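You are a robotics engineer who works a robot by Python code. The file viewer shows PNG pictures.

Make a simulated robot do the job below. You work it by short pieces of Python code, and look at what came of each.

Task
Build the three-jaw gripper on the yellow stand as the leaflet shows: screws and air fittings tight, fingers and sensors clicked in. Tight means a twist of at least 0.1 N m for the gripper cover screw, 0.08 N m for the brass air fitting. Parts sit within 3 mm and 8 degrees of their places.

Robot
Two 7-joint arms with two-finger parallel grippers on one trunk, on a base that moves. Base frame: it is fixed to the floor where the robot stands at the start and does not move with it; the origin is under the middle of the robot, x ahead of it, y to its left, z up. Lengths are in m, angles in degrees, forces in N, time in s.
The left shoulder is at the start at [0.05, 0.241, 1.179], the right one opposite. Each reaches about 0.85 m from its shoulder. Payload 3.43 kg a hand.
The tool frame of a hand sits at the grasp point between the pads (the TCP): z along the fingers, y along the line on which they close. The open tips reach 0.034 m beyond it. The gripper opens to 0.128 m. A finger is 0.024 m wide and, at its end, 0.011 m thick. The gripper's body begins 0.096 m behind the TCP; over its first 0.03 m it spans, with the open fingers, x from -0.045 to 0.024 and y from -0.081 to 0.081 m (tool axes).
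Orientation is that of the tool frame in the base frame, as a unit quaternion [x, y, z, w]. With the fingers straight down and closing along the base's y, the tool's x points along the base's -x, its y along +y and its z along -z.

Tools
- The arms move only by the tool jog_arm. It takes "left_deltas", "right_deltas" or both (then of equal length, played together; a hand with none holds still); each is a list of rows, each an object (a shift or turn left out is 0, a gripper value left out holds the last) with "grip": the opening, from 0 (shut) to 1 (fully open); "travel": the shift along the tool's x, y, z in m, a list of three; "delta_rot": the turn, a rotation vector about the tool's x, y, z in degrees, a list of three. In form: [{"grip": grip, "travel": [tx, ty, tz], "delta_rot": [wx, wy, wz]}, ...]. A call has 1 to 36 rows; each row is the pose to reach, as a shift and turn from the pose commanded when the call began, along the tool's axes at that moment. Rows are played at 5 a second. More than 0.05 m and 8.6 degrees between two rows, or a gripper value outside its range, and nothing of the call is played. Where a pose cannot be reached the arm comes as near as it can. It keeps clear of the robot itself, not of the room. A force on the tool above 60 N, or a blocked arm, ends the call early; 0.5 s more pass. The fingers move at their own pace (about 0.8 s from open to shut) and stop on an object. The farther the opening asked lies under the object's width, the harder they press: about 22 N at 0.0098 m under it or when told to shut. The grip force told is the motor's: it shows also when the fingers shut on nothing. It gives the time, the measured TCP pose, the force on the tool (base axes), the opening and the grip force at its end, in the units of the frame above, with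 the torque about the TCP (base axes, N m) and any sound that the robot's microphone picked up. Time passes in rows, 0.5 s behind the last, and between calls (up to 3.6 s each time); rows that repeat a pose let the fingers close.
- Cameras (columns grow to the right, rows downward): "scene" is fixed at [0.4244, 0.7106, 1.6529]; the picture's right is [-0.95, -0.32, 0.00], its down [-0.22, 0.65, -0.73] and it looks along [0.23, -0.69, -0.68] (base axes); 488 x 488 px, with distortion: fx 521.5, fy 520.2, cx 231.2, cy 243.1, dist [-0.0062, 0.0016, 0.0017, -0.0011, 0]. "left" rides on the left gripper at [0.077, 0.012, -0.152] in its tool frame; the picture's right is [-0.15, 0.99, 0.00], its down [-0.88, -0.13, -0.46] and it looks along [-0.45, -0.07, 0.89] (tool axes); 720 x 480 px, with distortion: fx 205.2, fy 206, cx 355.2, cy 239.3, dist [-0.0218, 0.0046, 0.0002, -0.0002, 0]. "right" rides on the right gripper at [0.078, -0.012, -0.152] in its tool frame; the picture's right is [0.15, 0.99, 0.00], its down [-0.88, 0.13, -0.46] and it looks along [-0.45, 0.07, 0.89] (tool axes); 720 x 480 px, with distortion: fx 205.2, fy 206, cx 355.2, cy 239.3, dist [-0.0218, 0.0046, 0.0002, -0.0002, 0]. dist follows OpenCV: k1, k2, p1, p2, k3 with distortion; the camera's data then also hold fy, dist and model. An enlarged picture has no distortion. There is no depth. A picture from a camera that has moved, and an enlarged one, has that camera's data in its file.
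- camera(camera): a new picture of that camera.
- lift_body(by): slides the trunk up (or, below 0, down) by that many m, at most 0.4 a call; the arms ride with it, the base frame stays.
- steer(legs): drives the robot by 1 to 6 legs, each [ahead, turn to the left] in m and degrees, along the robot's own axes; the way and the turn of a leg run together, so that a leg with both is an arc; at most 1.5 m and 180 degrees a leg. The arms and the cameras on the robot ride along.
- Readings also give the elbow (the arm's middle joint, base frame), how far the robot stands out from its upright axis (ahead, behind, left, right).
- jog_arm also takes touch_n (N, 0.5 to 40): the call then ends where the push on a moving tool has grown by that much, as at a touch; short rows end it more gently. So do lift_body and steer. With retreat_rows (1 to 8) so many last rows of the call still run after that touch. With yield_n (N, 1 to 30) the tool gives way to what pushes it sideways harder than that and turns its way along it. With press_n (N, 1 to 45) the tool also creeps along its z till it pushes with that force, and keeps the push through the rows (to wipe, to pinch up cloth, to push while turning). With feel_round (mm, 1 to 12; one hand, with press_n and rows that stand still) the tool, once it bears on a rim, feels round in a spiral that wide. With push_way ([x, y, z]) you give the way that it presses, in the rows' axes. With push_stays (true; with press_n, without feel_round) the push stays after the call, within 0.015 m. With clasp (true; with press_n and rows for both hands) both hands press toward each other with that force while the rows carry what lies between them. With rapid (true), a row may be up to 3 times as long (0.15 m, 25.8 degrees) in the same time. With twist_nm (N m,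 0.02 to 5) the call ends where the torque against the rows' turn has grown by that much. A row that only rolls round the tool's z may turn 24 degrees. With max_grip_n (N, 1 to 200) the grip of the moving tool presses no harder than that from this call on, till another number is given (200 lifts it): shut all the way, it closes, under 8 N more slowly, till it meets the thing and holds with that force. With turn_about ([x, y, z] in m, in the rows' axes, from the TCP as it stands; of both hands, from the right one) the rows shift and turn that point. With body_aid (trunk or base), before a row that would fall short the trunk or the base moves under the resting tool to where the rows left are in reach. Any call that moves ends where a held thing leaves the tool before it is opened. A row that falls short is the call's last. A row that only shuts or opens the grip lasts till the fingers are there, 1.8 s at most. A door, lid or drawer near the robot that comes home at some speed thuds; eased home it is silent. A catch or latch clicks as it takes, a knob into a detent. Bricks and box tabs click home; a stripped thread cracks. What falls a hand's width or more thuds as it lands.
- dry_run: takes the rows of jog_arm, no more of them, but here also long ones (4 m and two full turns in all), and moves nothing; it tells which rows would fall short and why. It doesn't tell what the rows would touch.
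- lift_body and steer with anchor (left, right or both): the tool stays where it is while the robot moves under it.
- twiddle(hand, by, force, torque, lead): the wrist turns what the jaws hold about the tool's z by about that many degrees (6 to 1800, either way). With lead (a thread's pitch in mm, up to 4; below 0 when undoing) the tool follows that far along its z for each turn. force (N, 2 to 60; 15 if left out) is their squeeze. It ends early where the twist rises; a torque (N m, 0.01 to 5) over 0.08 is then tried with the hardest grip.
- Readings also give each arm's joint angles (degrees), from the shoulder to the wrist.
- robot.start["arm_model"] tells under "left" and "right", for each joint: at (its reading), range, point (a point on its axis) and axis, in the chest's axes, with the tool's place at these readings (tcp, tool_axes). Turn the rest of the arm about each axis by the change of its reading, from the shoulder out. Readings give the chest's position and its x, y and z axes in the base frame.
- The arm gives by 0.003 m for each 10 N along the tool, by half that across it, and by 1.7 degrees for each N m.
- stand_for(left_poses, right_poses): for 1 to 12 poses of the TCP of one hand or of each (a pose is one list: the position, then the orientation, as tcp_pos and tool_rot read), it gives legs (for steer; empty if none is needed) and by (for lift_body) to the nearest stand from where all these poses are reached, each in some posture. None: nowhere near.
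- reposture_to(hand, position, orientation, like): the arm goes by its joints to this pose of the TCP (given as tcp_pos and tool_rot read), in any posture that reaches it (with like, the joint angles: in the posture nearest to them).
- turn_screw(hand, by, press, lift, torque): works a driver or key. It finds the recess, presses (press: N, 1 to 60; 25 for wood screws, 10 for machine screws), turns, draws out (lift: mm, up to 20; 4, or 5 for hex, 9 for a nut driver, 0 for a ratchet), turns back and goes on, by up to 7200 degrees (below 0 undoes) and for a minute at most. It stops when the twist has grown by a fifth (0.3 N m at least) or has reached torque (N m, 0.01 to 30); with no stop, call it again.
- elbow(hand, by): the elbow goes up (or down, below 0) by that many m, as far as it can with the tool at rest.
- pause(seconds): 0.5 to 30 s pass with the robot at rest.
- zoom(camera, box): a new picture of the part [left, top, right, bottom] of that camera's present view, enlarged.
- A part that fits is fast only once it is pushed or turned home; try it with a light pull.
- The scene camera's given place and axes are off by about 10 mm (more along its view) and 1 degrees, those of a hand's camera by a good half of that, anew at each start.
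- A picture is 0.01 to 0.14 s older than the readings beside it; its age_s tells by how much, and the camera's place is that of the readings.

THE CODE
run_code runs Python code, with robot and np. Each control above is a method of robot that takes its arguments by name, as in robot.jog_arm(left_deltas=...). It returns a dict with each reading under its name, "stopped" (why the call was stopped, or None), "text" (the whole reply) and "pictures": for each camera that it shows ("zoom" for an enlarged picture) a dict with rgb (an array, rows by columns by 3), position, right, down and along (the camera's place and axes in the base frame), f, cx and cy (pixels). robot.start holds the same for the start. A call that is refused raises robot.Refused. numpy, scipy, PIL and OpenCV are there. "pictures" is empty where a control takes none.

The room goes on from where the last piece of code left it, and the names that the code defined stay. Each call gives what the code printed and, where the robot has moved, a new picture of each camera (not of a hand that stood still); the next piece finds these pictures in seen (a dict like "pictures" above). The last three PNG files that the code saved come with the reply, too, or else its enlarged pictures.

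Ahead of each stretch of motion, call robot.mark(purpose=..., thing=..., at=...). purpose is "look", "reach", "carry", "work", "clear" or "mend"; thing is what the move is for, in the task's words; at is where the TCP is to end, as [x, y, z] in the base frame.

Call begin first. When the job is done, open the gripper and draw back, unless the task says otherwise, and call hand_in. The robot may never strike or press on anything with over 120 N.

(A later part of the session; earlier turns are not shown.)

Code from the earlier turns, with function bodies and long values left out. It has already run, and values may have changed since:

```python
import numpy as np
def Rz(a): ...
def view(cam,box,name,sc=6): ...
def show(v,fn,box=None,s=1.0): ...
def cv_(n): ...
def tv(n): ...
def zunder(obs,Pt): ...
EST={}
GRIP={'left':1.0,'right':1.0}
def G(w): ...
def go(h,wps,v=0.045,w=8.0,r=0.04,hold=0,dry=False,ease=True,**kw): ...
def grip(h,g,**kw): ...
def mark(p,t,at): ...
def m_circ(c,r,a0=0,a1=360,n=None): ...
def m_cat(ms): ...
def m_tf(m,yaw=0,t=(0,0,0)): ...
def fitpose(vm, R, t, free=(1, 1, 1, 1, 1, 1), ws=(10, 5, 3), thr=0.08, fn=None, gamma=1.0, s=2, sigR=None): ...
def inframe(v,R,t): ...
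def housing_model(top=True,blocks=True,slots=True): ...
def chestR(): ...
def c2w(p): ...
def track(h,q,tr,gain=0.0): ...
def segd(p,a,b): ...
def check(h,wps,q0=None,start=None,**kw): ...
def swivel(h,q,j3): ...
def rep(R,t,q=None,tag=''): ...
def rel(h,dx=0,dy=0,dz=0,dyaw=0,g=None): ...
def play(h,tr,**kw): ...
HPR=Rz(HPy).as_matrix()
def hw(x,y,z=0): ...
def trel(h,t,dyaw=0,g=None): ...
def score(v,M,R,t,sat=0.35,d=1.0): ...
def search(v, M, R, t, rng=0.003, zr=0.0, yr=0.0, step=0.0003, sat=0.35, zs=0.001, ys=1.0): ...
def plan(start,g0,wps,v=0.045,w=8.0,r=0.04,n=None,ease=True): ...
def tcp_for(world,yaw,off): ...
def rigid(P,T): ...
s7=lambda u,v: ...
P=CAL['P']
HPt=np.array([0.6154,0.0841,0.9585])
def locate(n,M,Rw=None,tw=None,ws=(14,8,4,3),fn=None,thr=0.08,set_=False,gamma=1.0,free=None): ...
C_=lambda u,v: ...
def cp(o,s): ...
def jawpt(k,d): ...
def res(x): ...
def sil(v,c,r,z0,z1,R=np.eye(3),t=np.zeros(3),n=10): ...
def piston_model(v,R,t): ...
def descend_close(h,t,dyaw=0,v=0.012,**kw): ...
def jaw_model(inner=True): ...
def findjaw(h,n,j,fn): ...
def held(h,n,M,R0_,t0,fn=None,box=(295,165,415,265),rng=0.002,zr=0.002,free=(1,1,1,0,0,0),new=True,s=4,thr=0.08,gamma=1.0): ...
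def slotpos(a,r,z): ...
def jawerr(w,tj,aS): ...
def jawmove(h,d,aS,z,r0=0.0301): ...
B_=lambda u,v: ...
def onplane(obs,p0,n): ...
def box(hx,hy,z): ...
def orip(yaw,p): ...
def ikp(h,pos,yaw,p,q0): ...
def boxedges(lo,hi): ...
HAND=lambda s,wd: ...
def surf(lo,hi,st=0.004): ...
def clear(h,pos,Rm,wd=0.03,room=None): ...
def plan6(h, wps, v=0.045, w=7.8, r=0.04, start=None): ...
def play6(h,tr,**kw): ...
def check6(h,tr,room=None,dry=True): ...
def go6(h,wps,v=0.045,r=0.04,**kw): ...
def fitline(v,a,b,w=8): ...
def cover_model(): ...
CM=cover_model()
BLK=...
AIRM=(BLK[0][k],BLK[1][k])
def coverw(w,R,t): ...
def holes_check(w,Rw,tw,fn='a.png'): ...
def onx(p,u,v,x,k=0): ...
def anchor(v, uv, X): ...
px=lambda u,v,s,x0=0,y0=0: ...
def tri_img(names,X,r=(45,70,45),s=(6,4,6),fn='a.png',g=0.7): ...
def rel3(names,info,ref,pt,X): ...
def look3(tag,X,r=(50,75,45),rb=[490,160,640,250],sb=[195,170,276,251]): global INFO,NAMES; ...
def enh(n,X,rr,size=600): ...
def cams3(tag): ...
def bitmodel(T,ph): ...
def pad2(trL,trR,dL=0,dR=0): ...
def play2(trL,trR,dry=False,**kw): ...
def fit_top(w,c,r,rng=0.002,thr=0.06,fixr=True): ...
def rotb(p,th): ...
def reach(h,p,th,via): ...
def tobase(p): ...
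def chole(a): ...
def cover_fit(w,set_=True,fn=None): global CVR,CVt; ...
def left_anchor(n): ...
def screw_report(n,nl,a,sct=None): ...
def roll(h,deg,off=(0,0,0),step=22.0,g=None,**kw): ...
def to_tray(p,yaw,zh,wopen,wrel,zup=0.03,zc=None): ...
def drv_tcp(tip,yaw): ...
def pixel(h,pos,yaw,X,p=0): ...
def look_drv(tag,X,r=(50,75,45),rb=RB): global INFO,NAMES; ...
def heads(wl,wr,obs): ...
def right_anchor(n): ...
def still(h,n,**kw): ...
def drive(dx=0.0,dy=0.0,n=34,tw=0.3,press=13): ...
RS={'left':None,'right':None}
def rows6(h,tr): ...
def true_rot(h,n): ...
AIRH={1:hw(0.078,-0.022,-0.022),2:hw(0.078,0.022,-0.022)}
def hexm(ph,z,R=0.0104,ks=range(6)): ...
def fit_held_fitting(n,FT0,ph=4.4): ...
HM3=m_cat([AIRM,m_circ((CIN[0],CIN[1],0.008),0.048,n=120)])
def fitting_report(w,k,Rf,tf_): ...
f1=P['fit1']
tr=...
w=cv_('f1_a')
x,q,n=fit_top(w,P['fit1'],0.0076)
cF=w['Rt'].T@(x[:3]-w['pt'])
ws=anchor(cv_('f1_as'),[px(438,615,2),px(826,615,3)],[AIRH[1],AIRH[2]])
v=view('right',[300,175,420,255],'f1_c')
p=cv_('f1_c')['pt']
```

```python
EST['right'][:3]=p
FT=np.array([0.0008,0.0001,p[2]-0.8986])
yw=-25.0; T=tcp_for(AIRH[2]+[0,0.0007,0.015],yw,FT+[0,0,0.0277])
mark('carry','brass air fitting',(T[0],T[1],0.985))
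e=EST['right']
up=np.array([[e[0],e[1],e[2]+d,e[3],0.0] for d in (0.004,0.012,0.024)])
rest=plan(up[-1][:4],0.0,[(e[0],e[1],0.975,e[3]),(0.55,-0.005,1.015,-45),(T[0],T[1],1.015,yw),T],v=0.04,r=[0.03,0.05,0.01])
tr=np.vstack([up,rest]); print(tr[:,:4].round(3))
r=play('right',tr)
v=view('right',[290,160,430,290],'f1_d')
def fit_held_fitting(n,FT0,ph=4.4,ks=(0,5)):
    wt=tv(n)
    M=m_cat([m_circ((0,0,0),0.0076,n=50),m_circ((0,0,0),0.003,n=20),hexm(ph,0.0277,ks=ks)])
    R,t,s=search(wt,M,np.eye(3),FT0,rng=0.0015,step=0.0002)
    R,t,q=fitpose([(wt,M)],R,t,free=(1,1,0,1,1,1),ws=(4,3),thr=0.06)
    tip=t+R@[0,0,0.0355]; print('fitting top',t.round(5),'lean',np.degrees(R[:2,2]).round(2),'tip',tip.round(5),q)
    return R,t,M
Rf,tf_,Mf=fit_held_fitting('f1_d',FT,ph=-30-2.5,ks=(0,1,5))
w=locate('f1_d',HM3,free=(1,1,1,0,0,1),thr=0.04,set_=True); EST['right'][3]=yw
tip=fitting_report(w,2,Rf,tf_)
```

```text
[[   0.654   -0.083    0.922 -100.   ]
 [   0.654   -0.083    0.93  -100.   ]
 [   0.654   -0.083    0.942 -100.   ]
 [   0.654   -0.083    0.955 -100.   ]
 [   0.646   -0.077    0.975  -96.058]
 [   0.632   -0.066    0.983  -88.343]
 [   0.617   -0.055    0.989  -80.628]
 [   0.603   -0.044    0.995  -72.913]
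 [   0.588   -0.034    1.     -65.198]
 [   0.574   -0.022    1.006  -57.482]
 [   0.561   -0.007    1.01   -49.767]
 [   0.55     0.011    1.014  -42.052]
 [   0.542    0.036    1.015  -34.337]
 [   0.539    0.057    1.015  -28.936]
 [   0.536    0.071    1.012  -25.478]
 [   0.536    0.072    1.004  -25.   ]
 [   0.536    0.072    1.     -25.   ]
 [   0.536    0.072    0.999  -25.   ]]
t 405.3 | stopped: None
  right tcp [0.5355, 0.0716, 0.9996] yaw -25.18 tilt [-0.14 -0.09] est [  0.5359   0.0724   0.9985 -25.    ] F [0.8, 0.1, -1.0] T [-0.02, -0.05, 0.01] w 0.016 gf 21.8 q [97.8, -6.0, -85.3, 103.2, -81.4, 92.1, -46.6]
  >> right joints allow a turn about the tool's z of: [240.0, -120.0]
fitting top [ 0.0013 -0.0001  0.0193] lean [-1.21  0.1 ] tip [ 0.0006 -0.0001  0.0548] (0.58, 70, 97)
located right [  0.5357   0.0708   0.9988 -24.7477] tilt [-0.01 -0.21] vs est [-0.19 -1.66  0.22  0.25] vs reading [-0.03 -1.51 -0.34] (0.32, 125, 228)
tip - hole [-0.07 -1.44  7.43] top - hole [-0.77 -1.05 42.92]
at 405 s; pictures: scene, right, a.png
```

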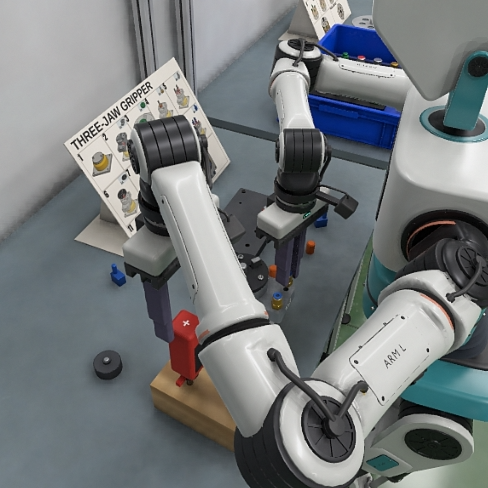

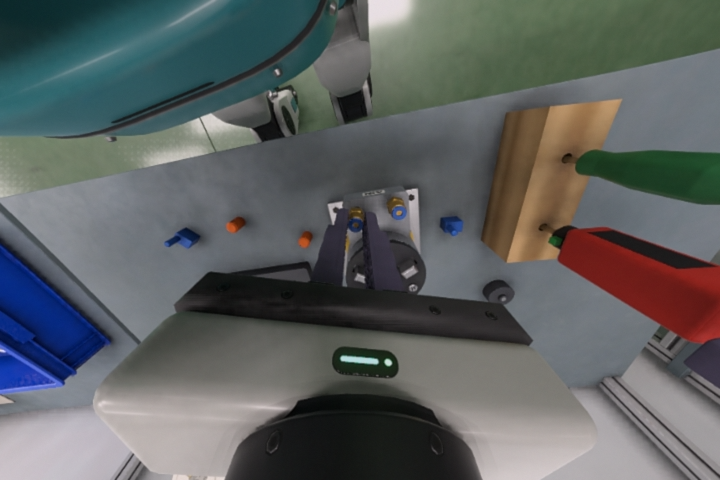

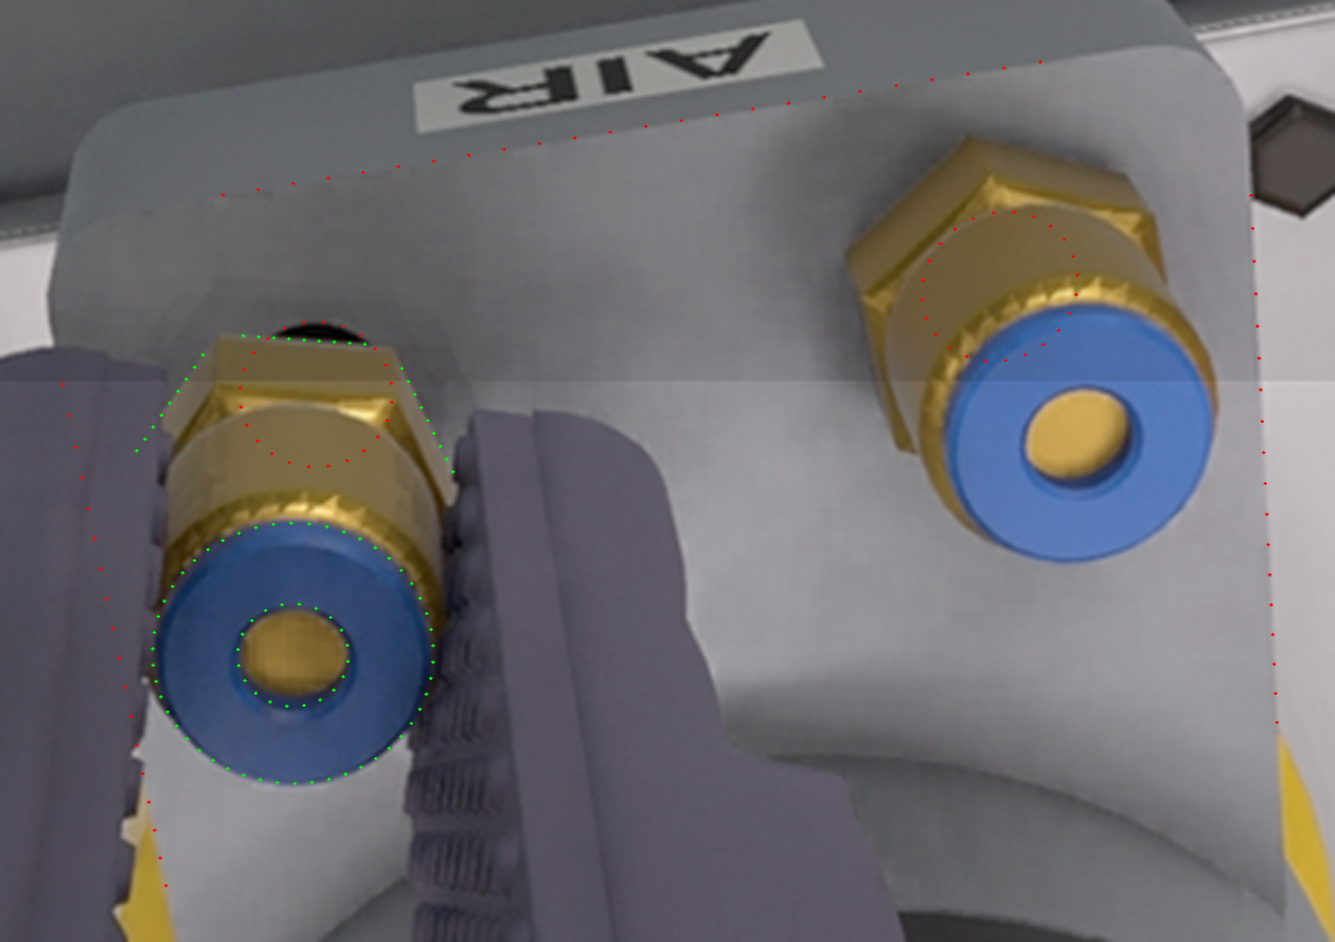

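```python
r=go('right',[rel('right',0.0003,0.0013,-0.005)],v=0.003)
v=view('right',[290,160,430,290],'f1_e')
w=locate('f1_e',HM3,free=(1,1,1,0,0,1),thr=0.04,set_=True); EST['right'][3]=yw
tip=fitting_report(w,2,Rf,tf_)
```

```text
t 406.2 | stopped: None
  right tcp [0.5355, 0.0739, 0.9923] yaw -25.18 tilt [-0.14 -0.09] est [  0.536    0.0721   0.9937 -25.    ] F [0.4, -0.2, -0.3] T [0.01, 0.02, 0.0] w 0.016 gf 21.6 q [97.2, -6.4, -86.1, 103.0, -82.1, 91.5, -46.6]
  >> right joints allow a turn about the tool's z of: [230.0, -120.0]
located right [  0.5357   0.0733   0.9923 -24.7767] tilt [ 0.   -0.25] vs est [-0.32  1.2  -1.42  0.22] vs reading [ 0.05 -0.88 -0.18] (0.34, 111, 228)
tip - hole [-0.08  1.03  1.  ] top - hole [-0.79  1.44 36.49]
at 406 s; pictures: scene, right, a.png
```

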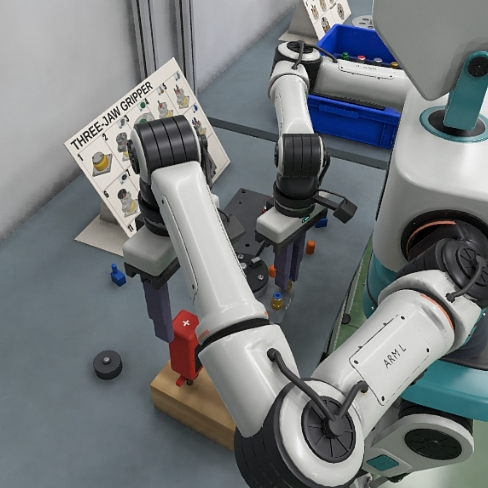

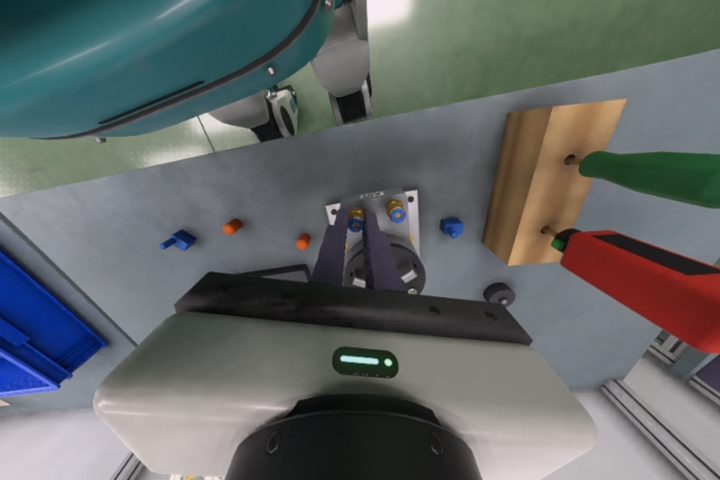

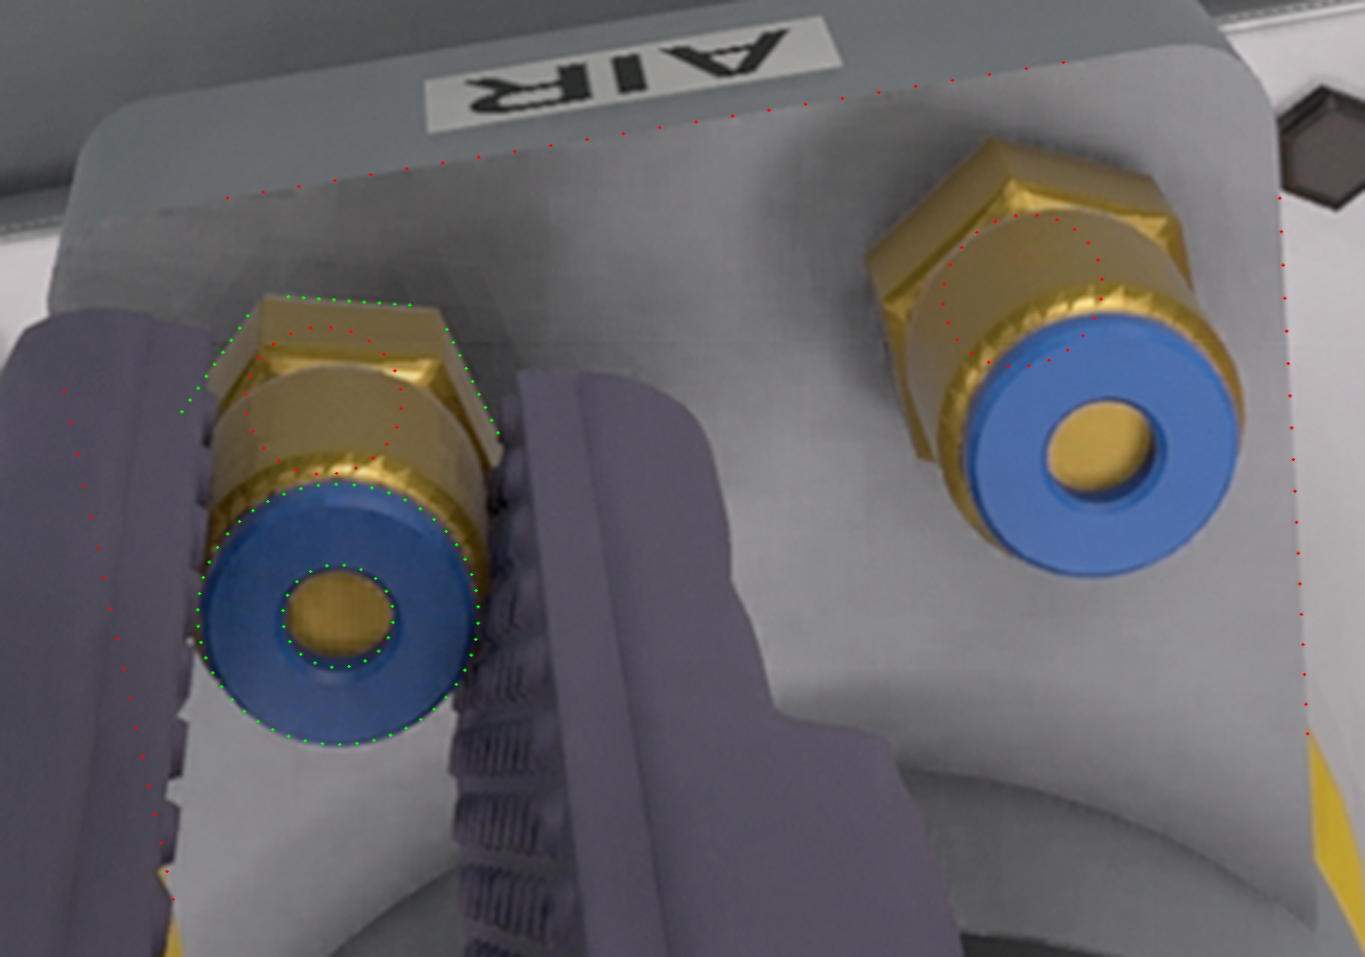

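```python
v=view('right',[290,160,430,290],'f2c')
show(v,'a.png')
r=robot.camera(camera='scene')
import PIL.Image as Image
Image.fromarray(r['pictures']['scene']['rgb']).resize((976,976)).save('b.png')
```

```text
at 406 s; pictures: a.png, b.png
```

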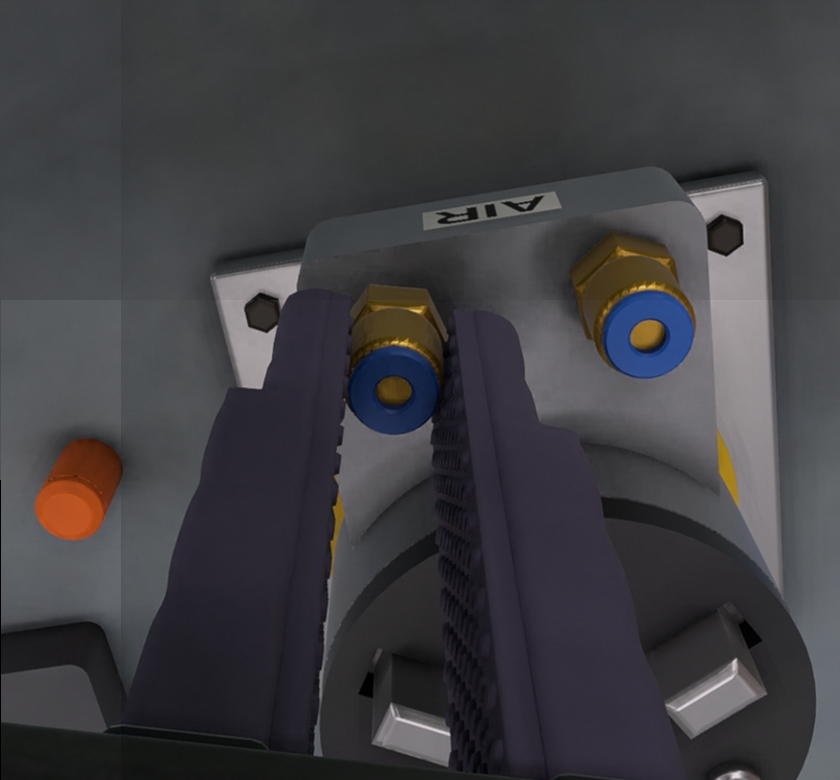

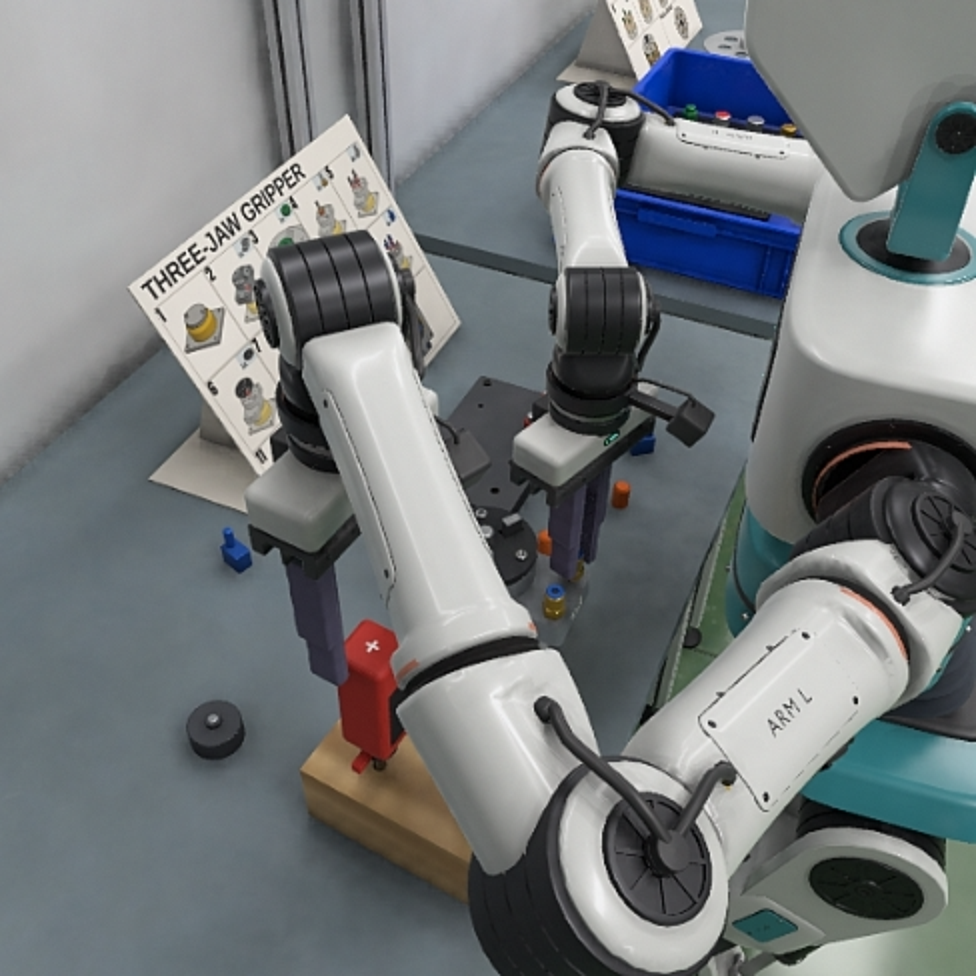

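```python
y0=EST['right'][3]
w=locate('f2c',HM3,free=(1,1,1,0,0,1),thr=0.04,set_=False)
Rf,tf_,Mf=fit_held_fitting('f2c',FT,ph=-32.5,ks=(0,1,5))
tip=fitting_report(w,2,Rf,tf_)
```

```text
located right [  0.5357   0.0732   0.9924 -24.7748] tilt [ 0.   -0.25] vs est [-0.02 -0.02  0.05  0.23] vs reading [ 0.04 -0.9  -0.13] (0.33, 114, 228)
fitting top [ 0.0013 -0.0001  0.0193] lean [-1.    0.05] tip [ 0.0006 -0.0001  0.0548] (0.37, 71, 97)
tip - hole [-0.16  1.03  1.05] top - hole [-0.74  1.42 36.54]
at 406 s; pictures: a.png
```

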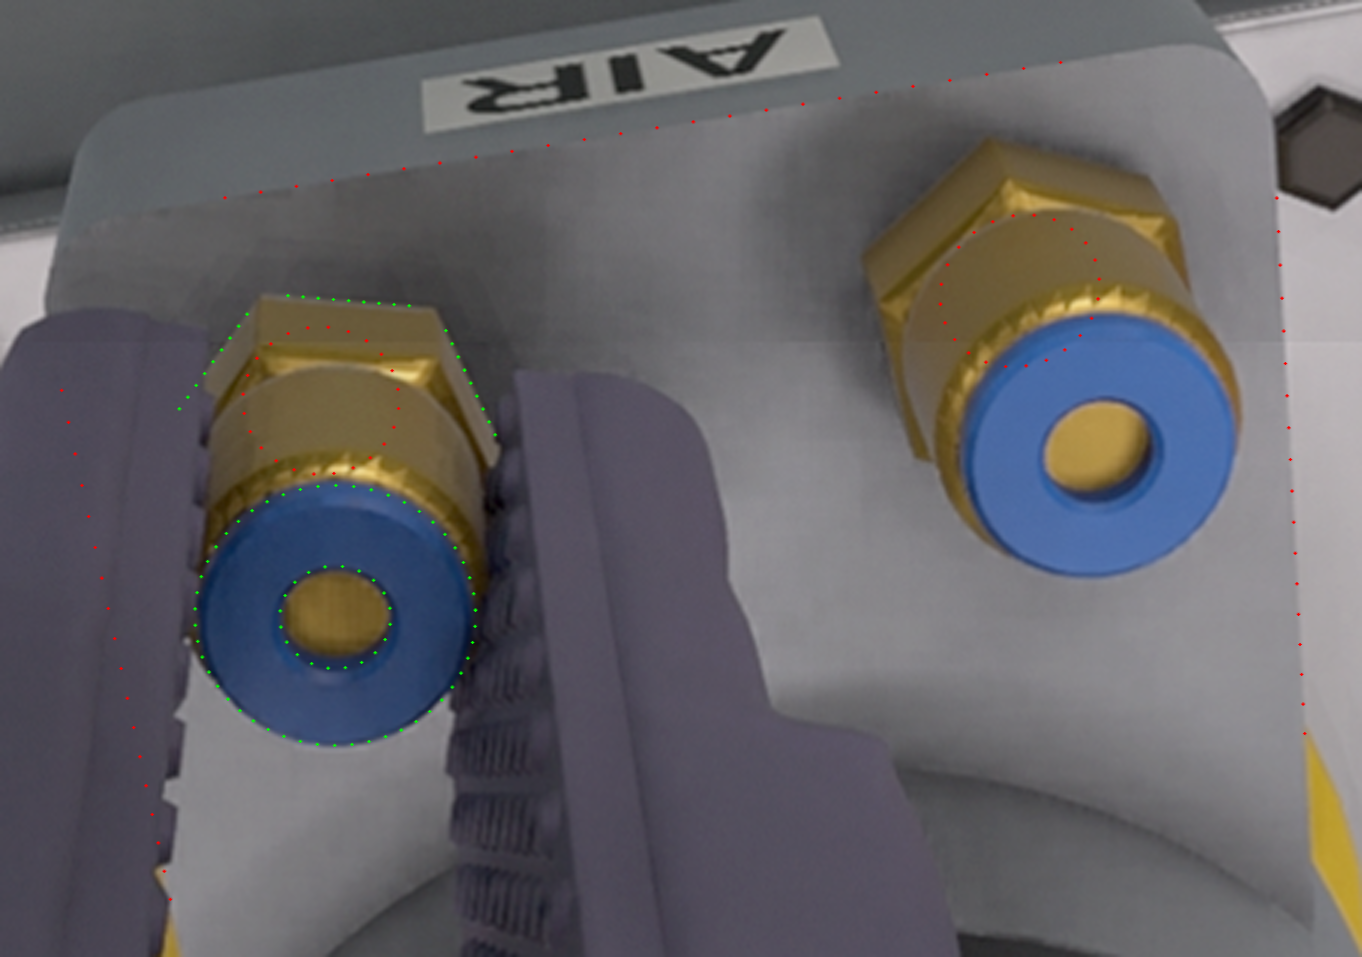

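```python
h='right'
e=EST[h].copy()
mark('carry','brass air fitting',(e[0]+0.0003,e[1]-0.0009,e[2]-0.007))
g=GRIP[h]
tr=[np.r_[e[0]+0.00015,e[1]-0.00045,e[2]-0.0002,e[3],g],np.r_[e[0]+0.0003,e[1]-0.0009,e[2]-0.0004,e[3],g],np.r_[e[0]+0.0003,e[1]-0.0009,e[2]-0.0007,e[3],g]]
for dz in np.arange(0.0015,0.0081,0.001): tr.append(np.r_[e[0]+0.0003,e[1]-0.0009,e[2]-dz,e[3],g])
r=play(h,np.array(tr),touch_n=3)
v=view('right',[290,160,430,290],'f2d')
w=locate('f2d',HM3,free=(1,1,1,0,0,1),thr=0.04,set_=False)
Rf,tf_,Mf=fit_held_fitting('f2d',FT,ph=-32.5,ks=(0,1,5))
tip=fitting_report(w,2,Rf,tf_)
```

```text
t 408.5 | stopped: stopped in row 9 (right hand): the force on the tool changed by as much as was asked; the commanded pose now lies on the row's line, as far along as the tool got
  right tcp [0.5356, 0.0735, 0.9889] yaw -25.18 tilt [-0.16 -0.2 ] est [  0.536    0.0724   0.9889 -25.    ] F [-0.9, -0.1, -0.5] T [-0.03, 0.01, 0.01] w 0.016 gf 22.0 q [96.8, -6.2, -86.6, 103.2, -82.6, 91.2, -46.6]
  >> right joints allow a turn about the tool's z of: [230.0, -120.0]
  >> stopped in row 9 (right hand): the force on the tool changed by as much as was asked; the commanded pose now lies on the row's line, as far along as the tool got
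located right [  0.5359   0.072    0.9876 -24.7865] tilt [-0.01 -0.21] vs est [-0.07 -0.4  -1.3   0.21] vs reading [-0.35 -1.85 -1.13] (0.28, 116, 228)
fitting top [ 0.0014 -0.0002  0.0193] lean [-0.82  0.29] tip [0.0009 0.     0.0548] (0.32, 71, 97)
tip - hole [-0.13  0.01 -3.73] top - hole [-0.66  0.19 31.76]
at 408 s; pictures: scene, right, a.png
```

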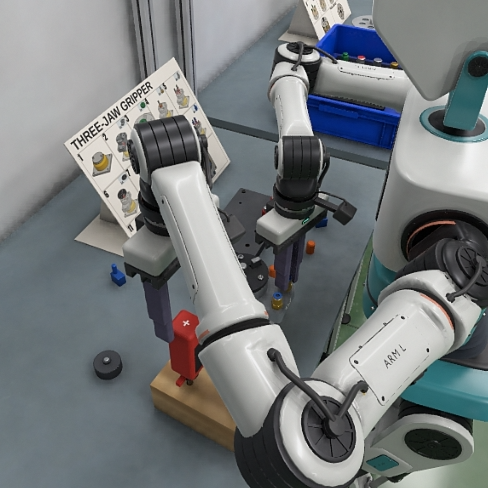

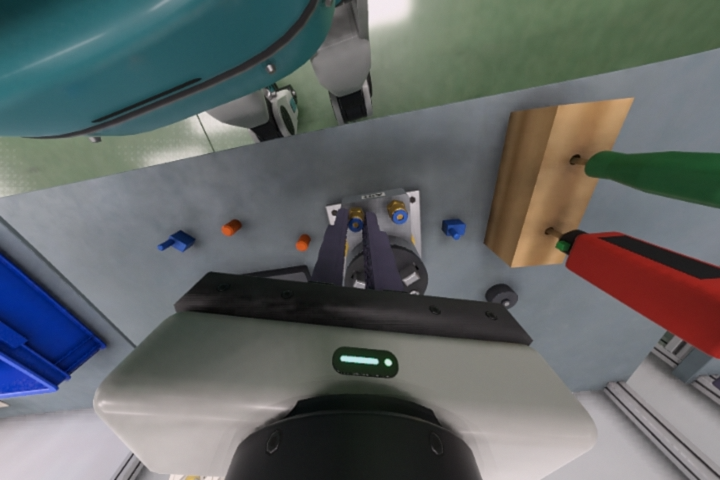

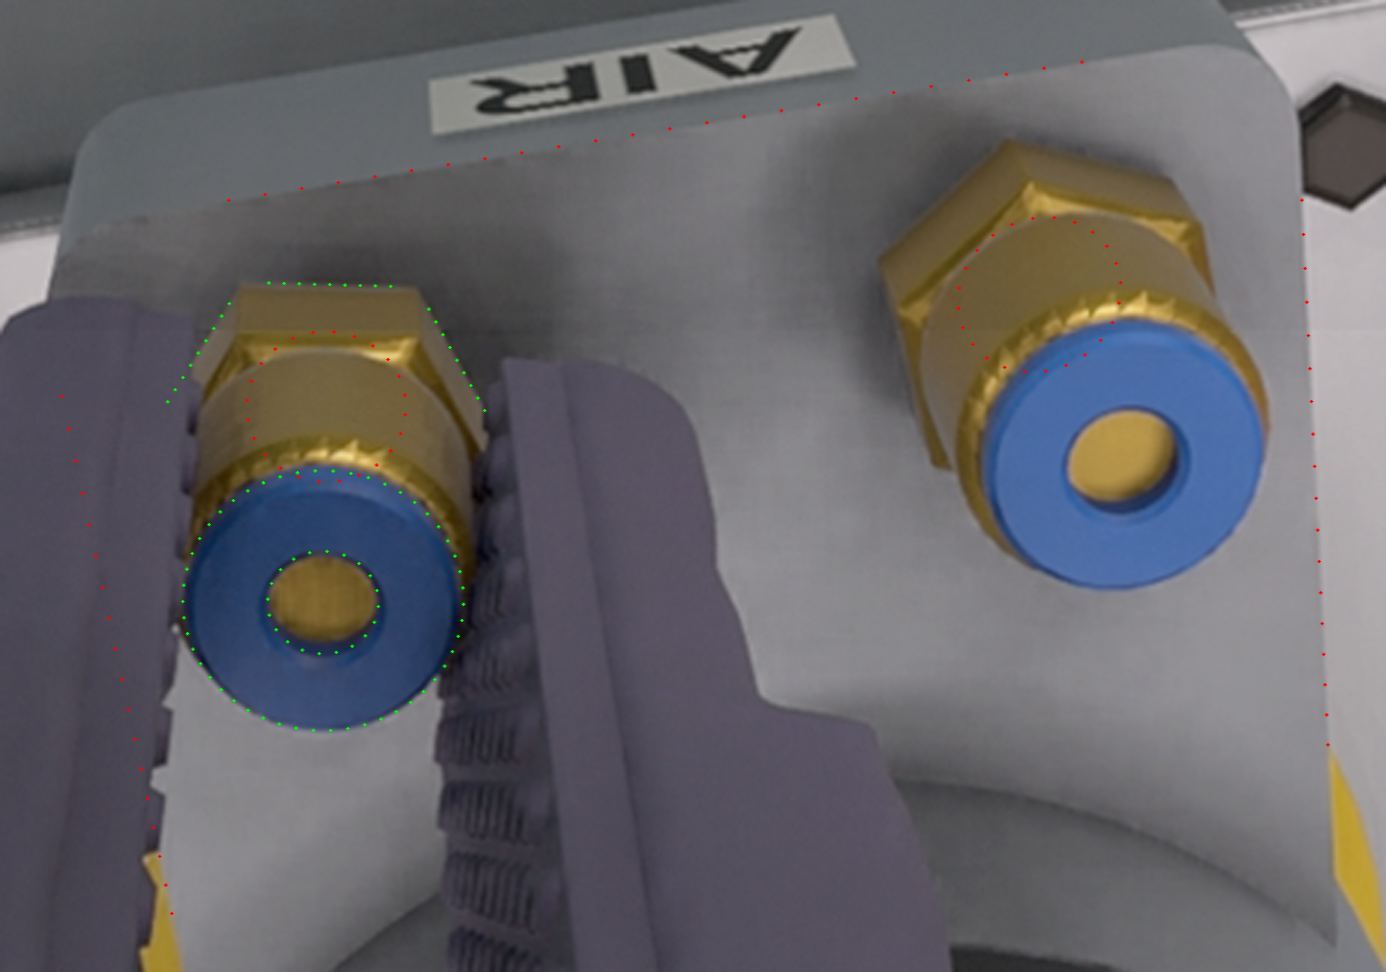

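```python
EST['right'][:3]=w['pt']
mark('work','brass air fitting',EST['right'])
r=roll('right',200,off=(0.001,0,0),press_n=3,twist_nm=0.15)
print(r['text'])
```

```text
t 410.9 | stopped: None
  right tcp [0.5342, 0.075, 0.9861] yaw 134.82 tilt [-0.27  0.24] est [   0.5343    0.0731    0.9861 -225.1781] F [-1.2, -1.1, 0.9] T [-0.02, -0.01, 0.02] w 0.016 gf 21.8 q [109.3, -6.5, -95.5, 103.5, -72.6, 78.3, 150.8]
  >> right joints allow a turn about the tool's z of: [30.0, -320.0]
time_s: 410.9
left_tcp_pos: [0.6347, 0.298, 1.1211]
left_tool_rot: [0.111, 0.994, -0.003, 0.0]
left_ft_force: [0.3, 0.2, 0.6]
left_torque: [0.02, -0.01, 0.04]
left_gripper_width: 0.07
left_finger_force: 0.0
left_joint angles: [117.9, 68.9, -87.9, 112.6, -68.5, 111.3, -143.2]
left_elbow: [0.4407, 0.4996, 1.2376]
right_tcp_pos: [0.5342, 0.075, 0.9861]
right_tool_rot: [0.923, -0.384, -0.003, -0.001]
right_ft_force: [-1.2, -1.1, 0.9]
right_torque: [-0.02, -0.01, 0.02]
right_gripper_width: 0.016
right_finger_force: 21.8
right_joint angles: [109.3, -6.5, -95.5, 103.5, -72.6, 78.3, 150.8]
right_elbow: [0.5944, -0.2159, 1.2792]
right joints allow a turn about the tool's z of: [30.0, -320.0]
trunk travel left (down, up): [-0.35, 0.051]
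robot x, y, heading: [0.2652, -0.019, -1.5]
stands out: [0.411, 0.28, 0.586, 0.297]
chest position: [0.2635, -0.0199, 1.1786]
chest axes: [[0.9996, -0.0285, 0.0002], [0.0285, 0.9996, 0.0], [-0.0002, 0.0, 1.0]]
at 411 s; pictures: scene, right
```

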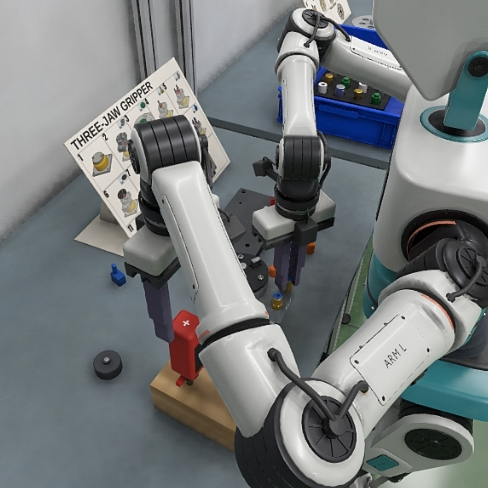

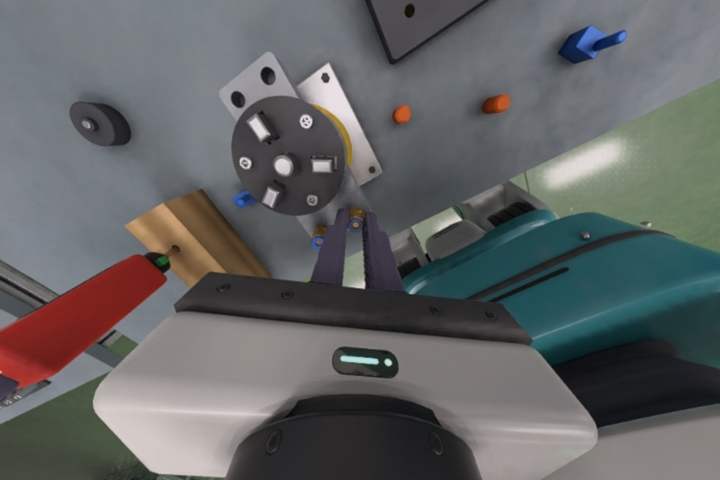

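```python
v=view('right',[205,40,400,260],'f2e')
show(v,'a.png')
v=view('right',[535,0,655,80],'finR_e')
show(v,'b.png')
print(BLK[0].min(0),BLK[0].max(0),HM3[0].shape,CM[0].shape)
```

```text
[-0.079 -0.038 -0.022] [ 0.092  0.038 -0.022] (228, 3) (348, 3)
at 411 s; pictures: a.png, b.png
```

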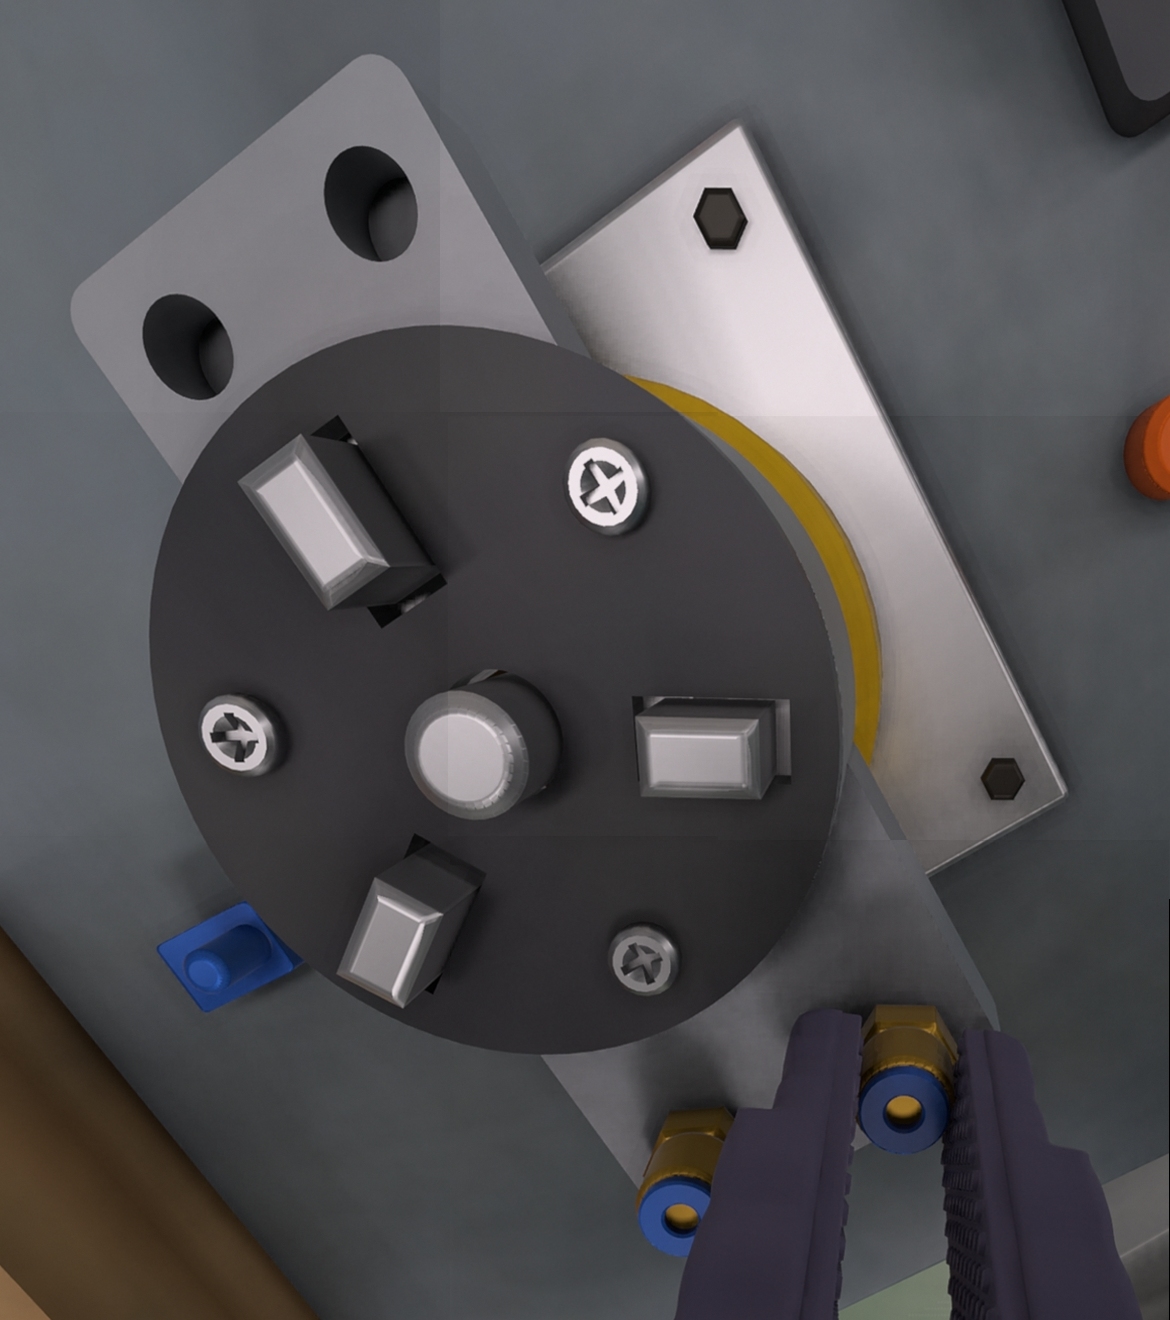

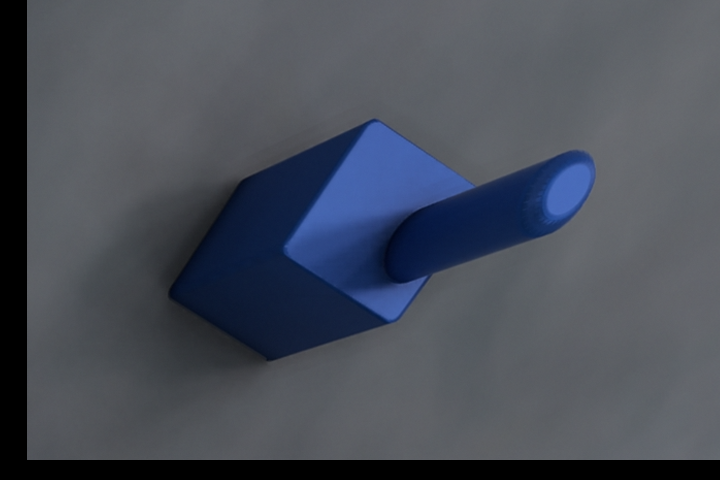

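```python
REAR=(BLK[0][BLK[0][:,0]<0],BLK[1][BLK[0][:,0]<0])
RIM=(HM3[0][len(AIRM[0]):],HM3[1][len(AIRM[0]):])
print(RIM[0].min(0),RIM[0].max(0),REAR[0].shape)
HM4=m_cat([REAR,RIM])
w=locate('f2e',HM4,thr=0.04,fn='a.png')
wE=w
Rf,tf_,Mf=fit_held_fitting('f2e',FT,ph=-32.5,ks=(0,1,5))
tipw=w['pt']+w['Rt']@(tf_+Rf@[0,0,0.0355]); topw=w['pt']+w['Rt']@tf_
print(((tipw-AIRH[2])*1000).round(2),((topw-AIRH[2])*1000).round(2),((w['pt']-AIRH[2])*1000).round(2))
```

```text
[-0.0486 -0.048   0.008 ] [0.0474 0.048  0.008 ] (88, 3)
located right [   0.5348    0.0744    0.987  -225.3225] tilt [-0.25  0.01] vs est [ 0.45  1.28  0.91 -0.14] vs reading [ 0.54 -0.62  0.78] (0.19, 123, 208)
fitting top [ 0.0012 -0.0001  0.0193] lean [-0.34  0.15] tip [0.001  0.     0.0548] (0.25, 67, 97)
[-0.03  1.54 -4.32] [ 0.34  1.45 31.18] [-0.46  2.23 50.51]
at 411 s; pictures: a.png
```

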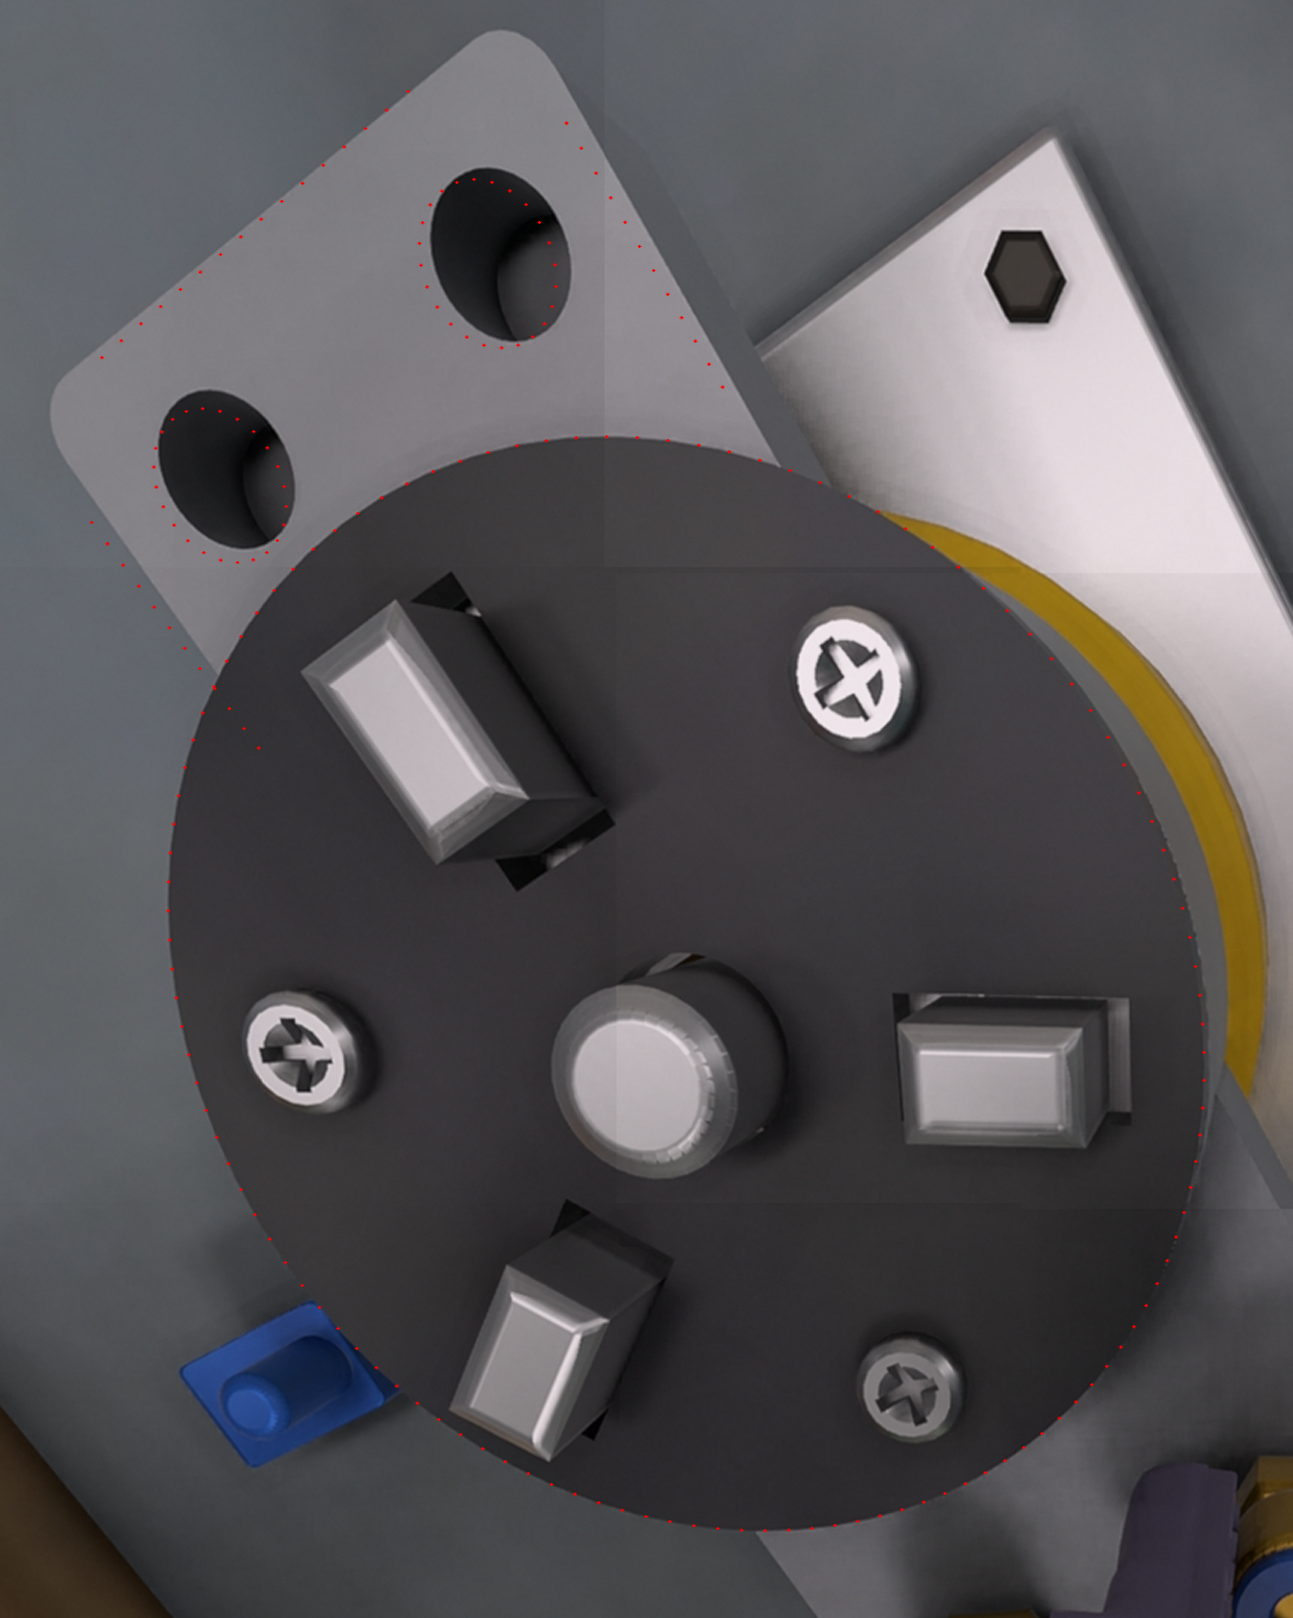

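```python
best=None
v=cv_('f2e')
for dy in (-1.5,-1,-0.5,0,0.5,1,1.5):
    R,t,s=search(v,HM4,Rz(dy).as_matrix()@HPR,HPt,rng=0.002,step=0.0005)
    print(dy,round(s,3),((t-HPt)*1000).round(1))
    if best is None or s>best[2]: best=(R,t,s)
R,t,q=fitpose([(v,HM4)],best[0],best[1],free=(1,1,1,0,0,1),ws=(8,4,3),thr=0.04,fn='a.png',s=1.5)
print(((t-HPt)*1000).round(2),np.degrees(np.arctan2(R[1,0],R[0,0])),q)
print('hole2 in this view',R@[0.0810,0.022,-0.022]+t, HPR.T@(AIRH[2]-HPt), 'tcp',v['pt'],'fit',v['pt']+v['Rt']@tf_)
HR_e,Ht_e=R,t
```

```text
-1.5 0.84 [-0.5  0.5  0. ]
-1 0.932 [-0.5  0.5  0. ]
-0.5 0.815 [-0.5  0.   0. ]
0 0.68 [-0.5  0.5  0. ]
0.5 0.653 [-0.5  0.5  0. ]
1 0.636 [-0.5  0.5  0. ]
1.5 0.625 [-0.5  0.5  0. ]
[-0.46  0.73 -0.45] 171.52427945523823 (0.24, 148, 208)
hole2 in this view [0.5316 0.075  0.936 ] [ 0.078  0.022 -0.022] tcp [0.5342 0.075  0.9862] fit [0.5351 0.0743 0.9669]
at 411 s; pictures: a.png
```

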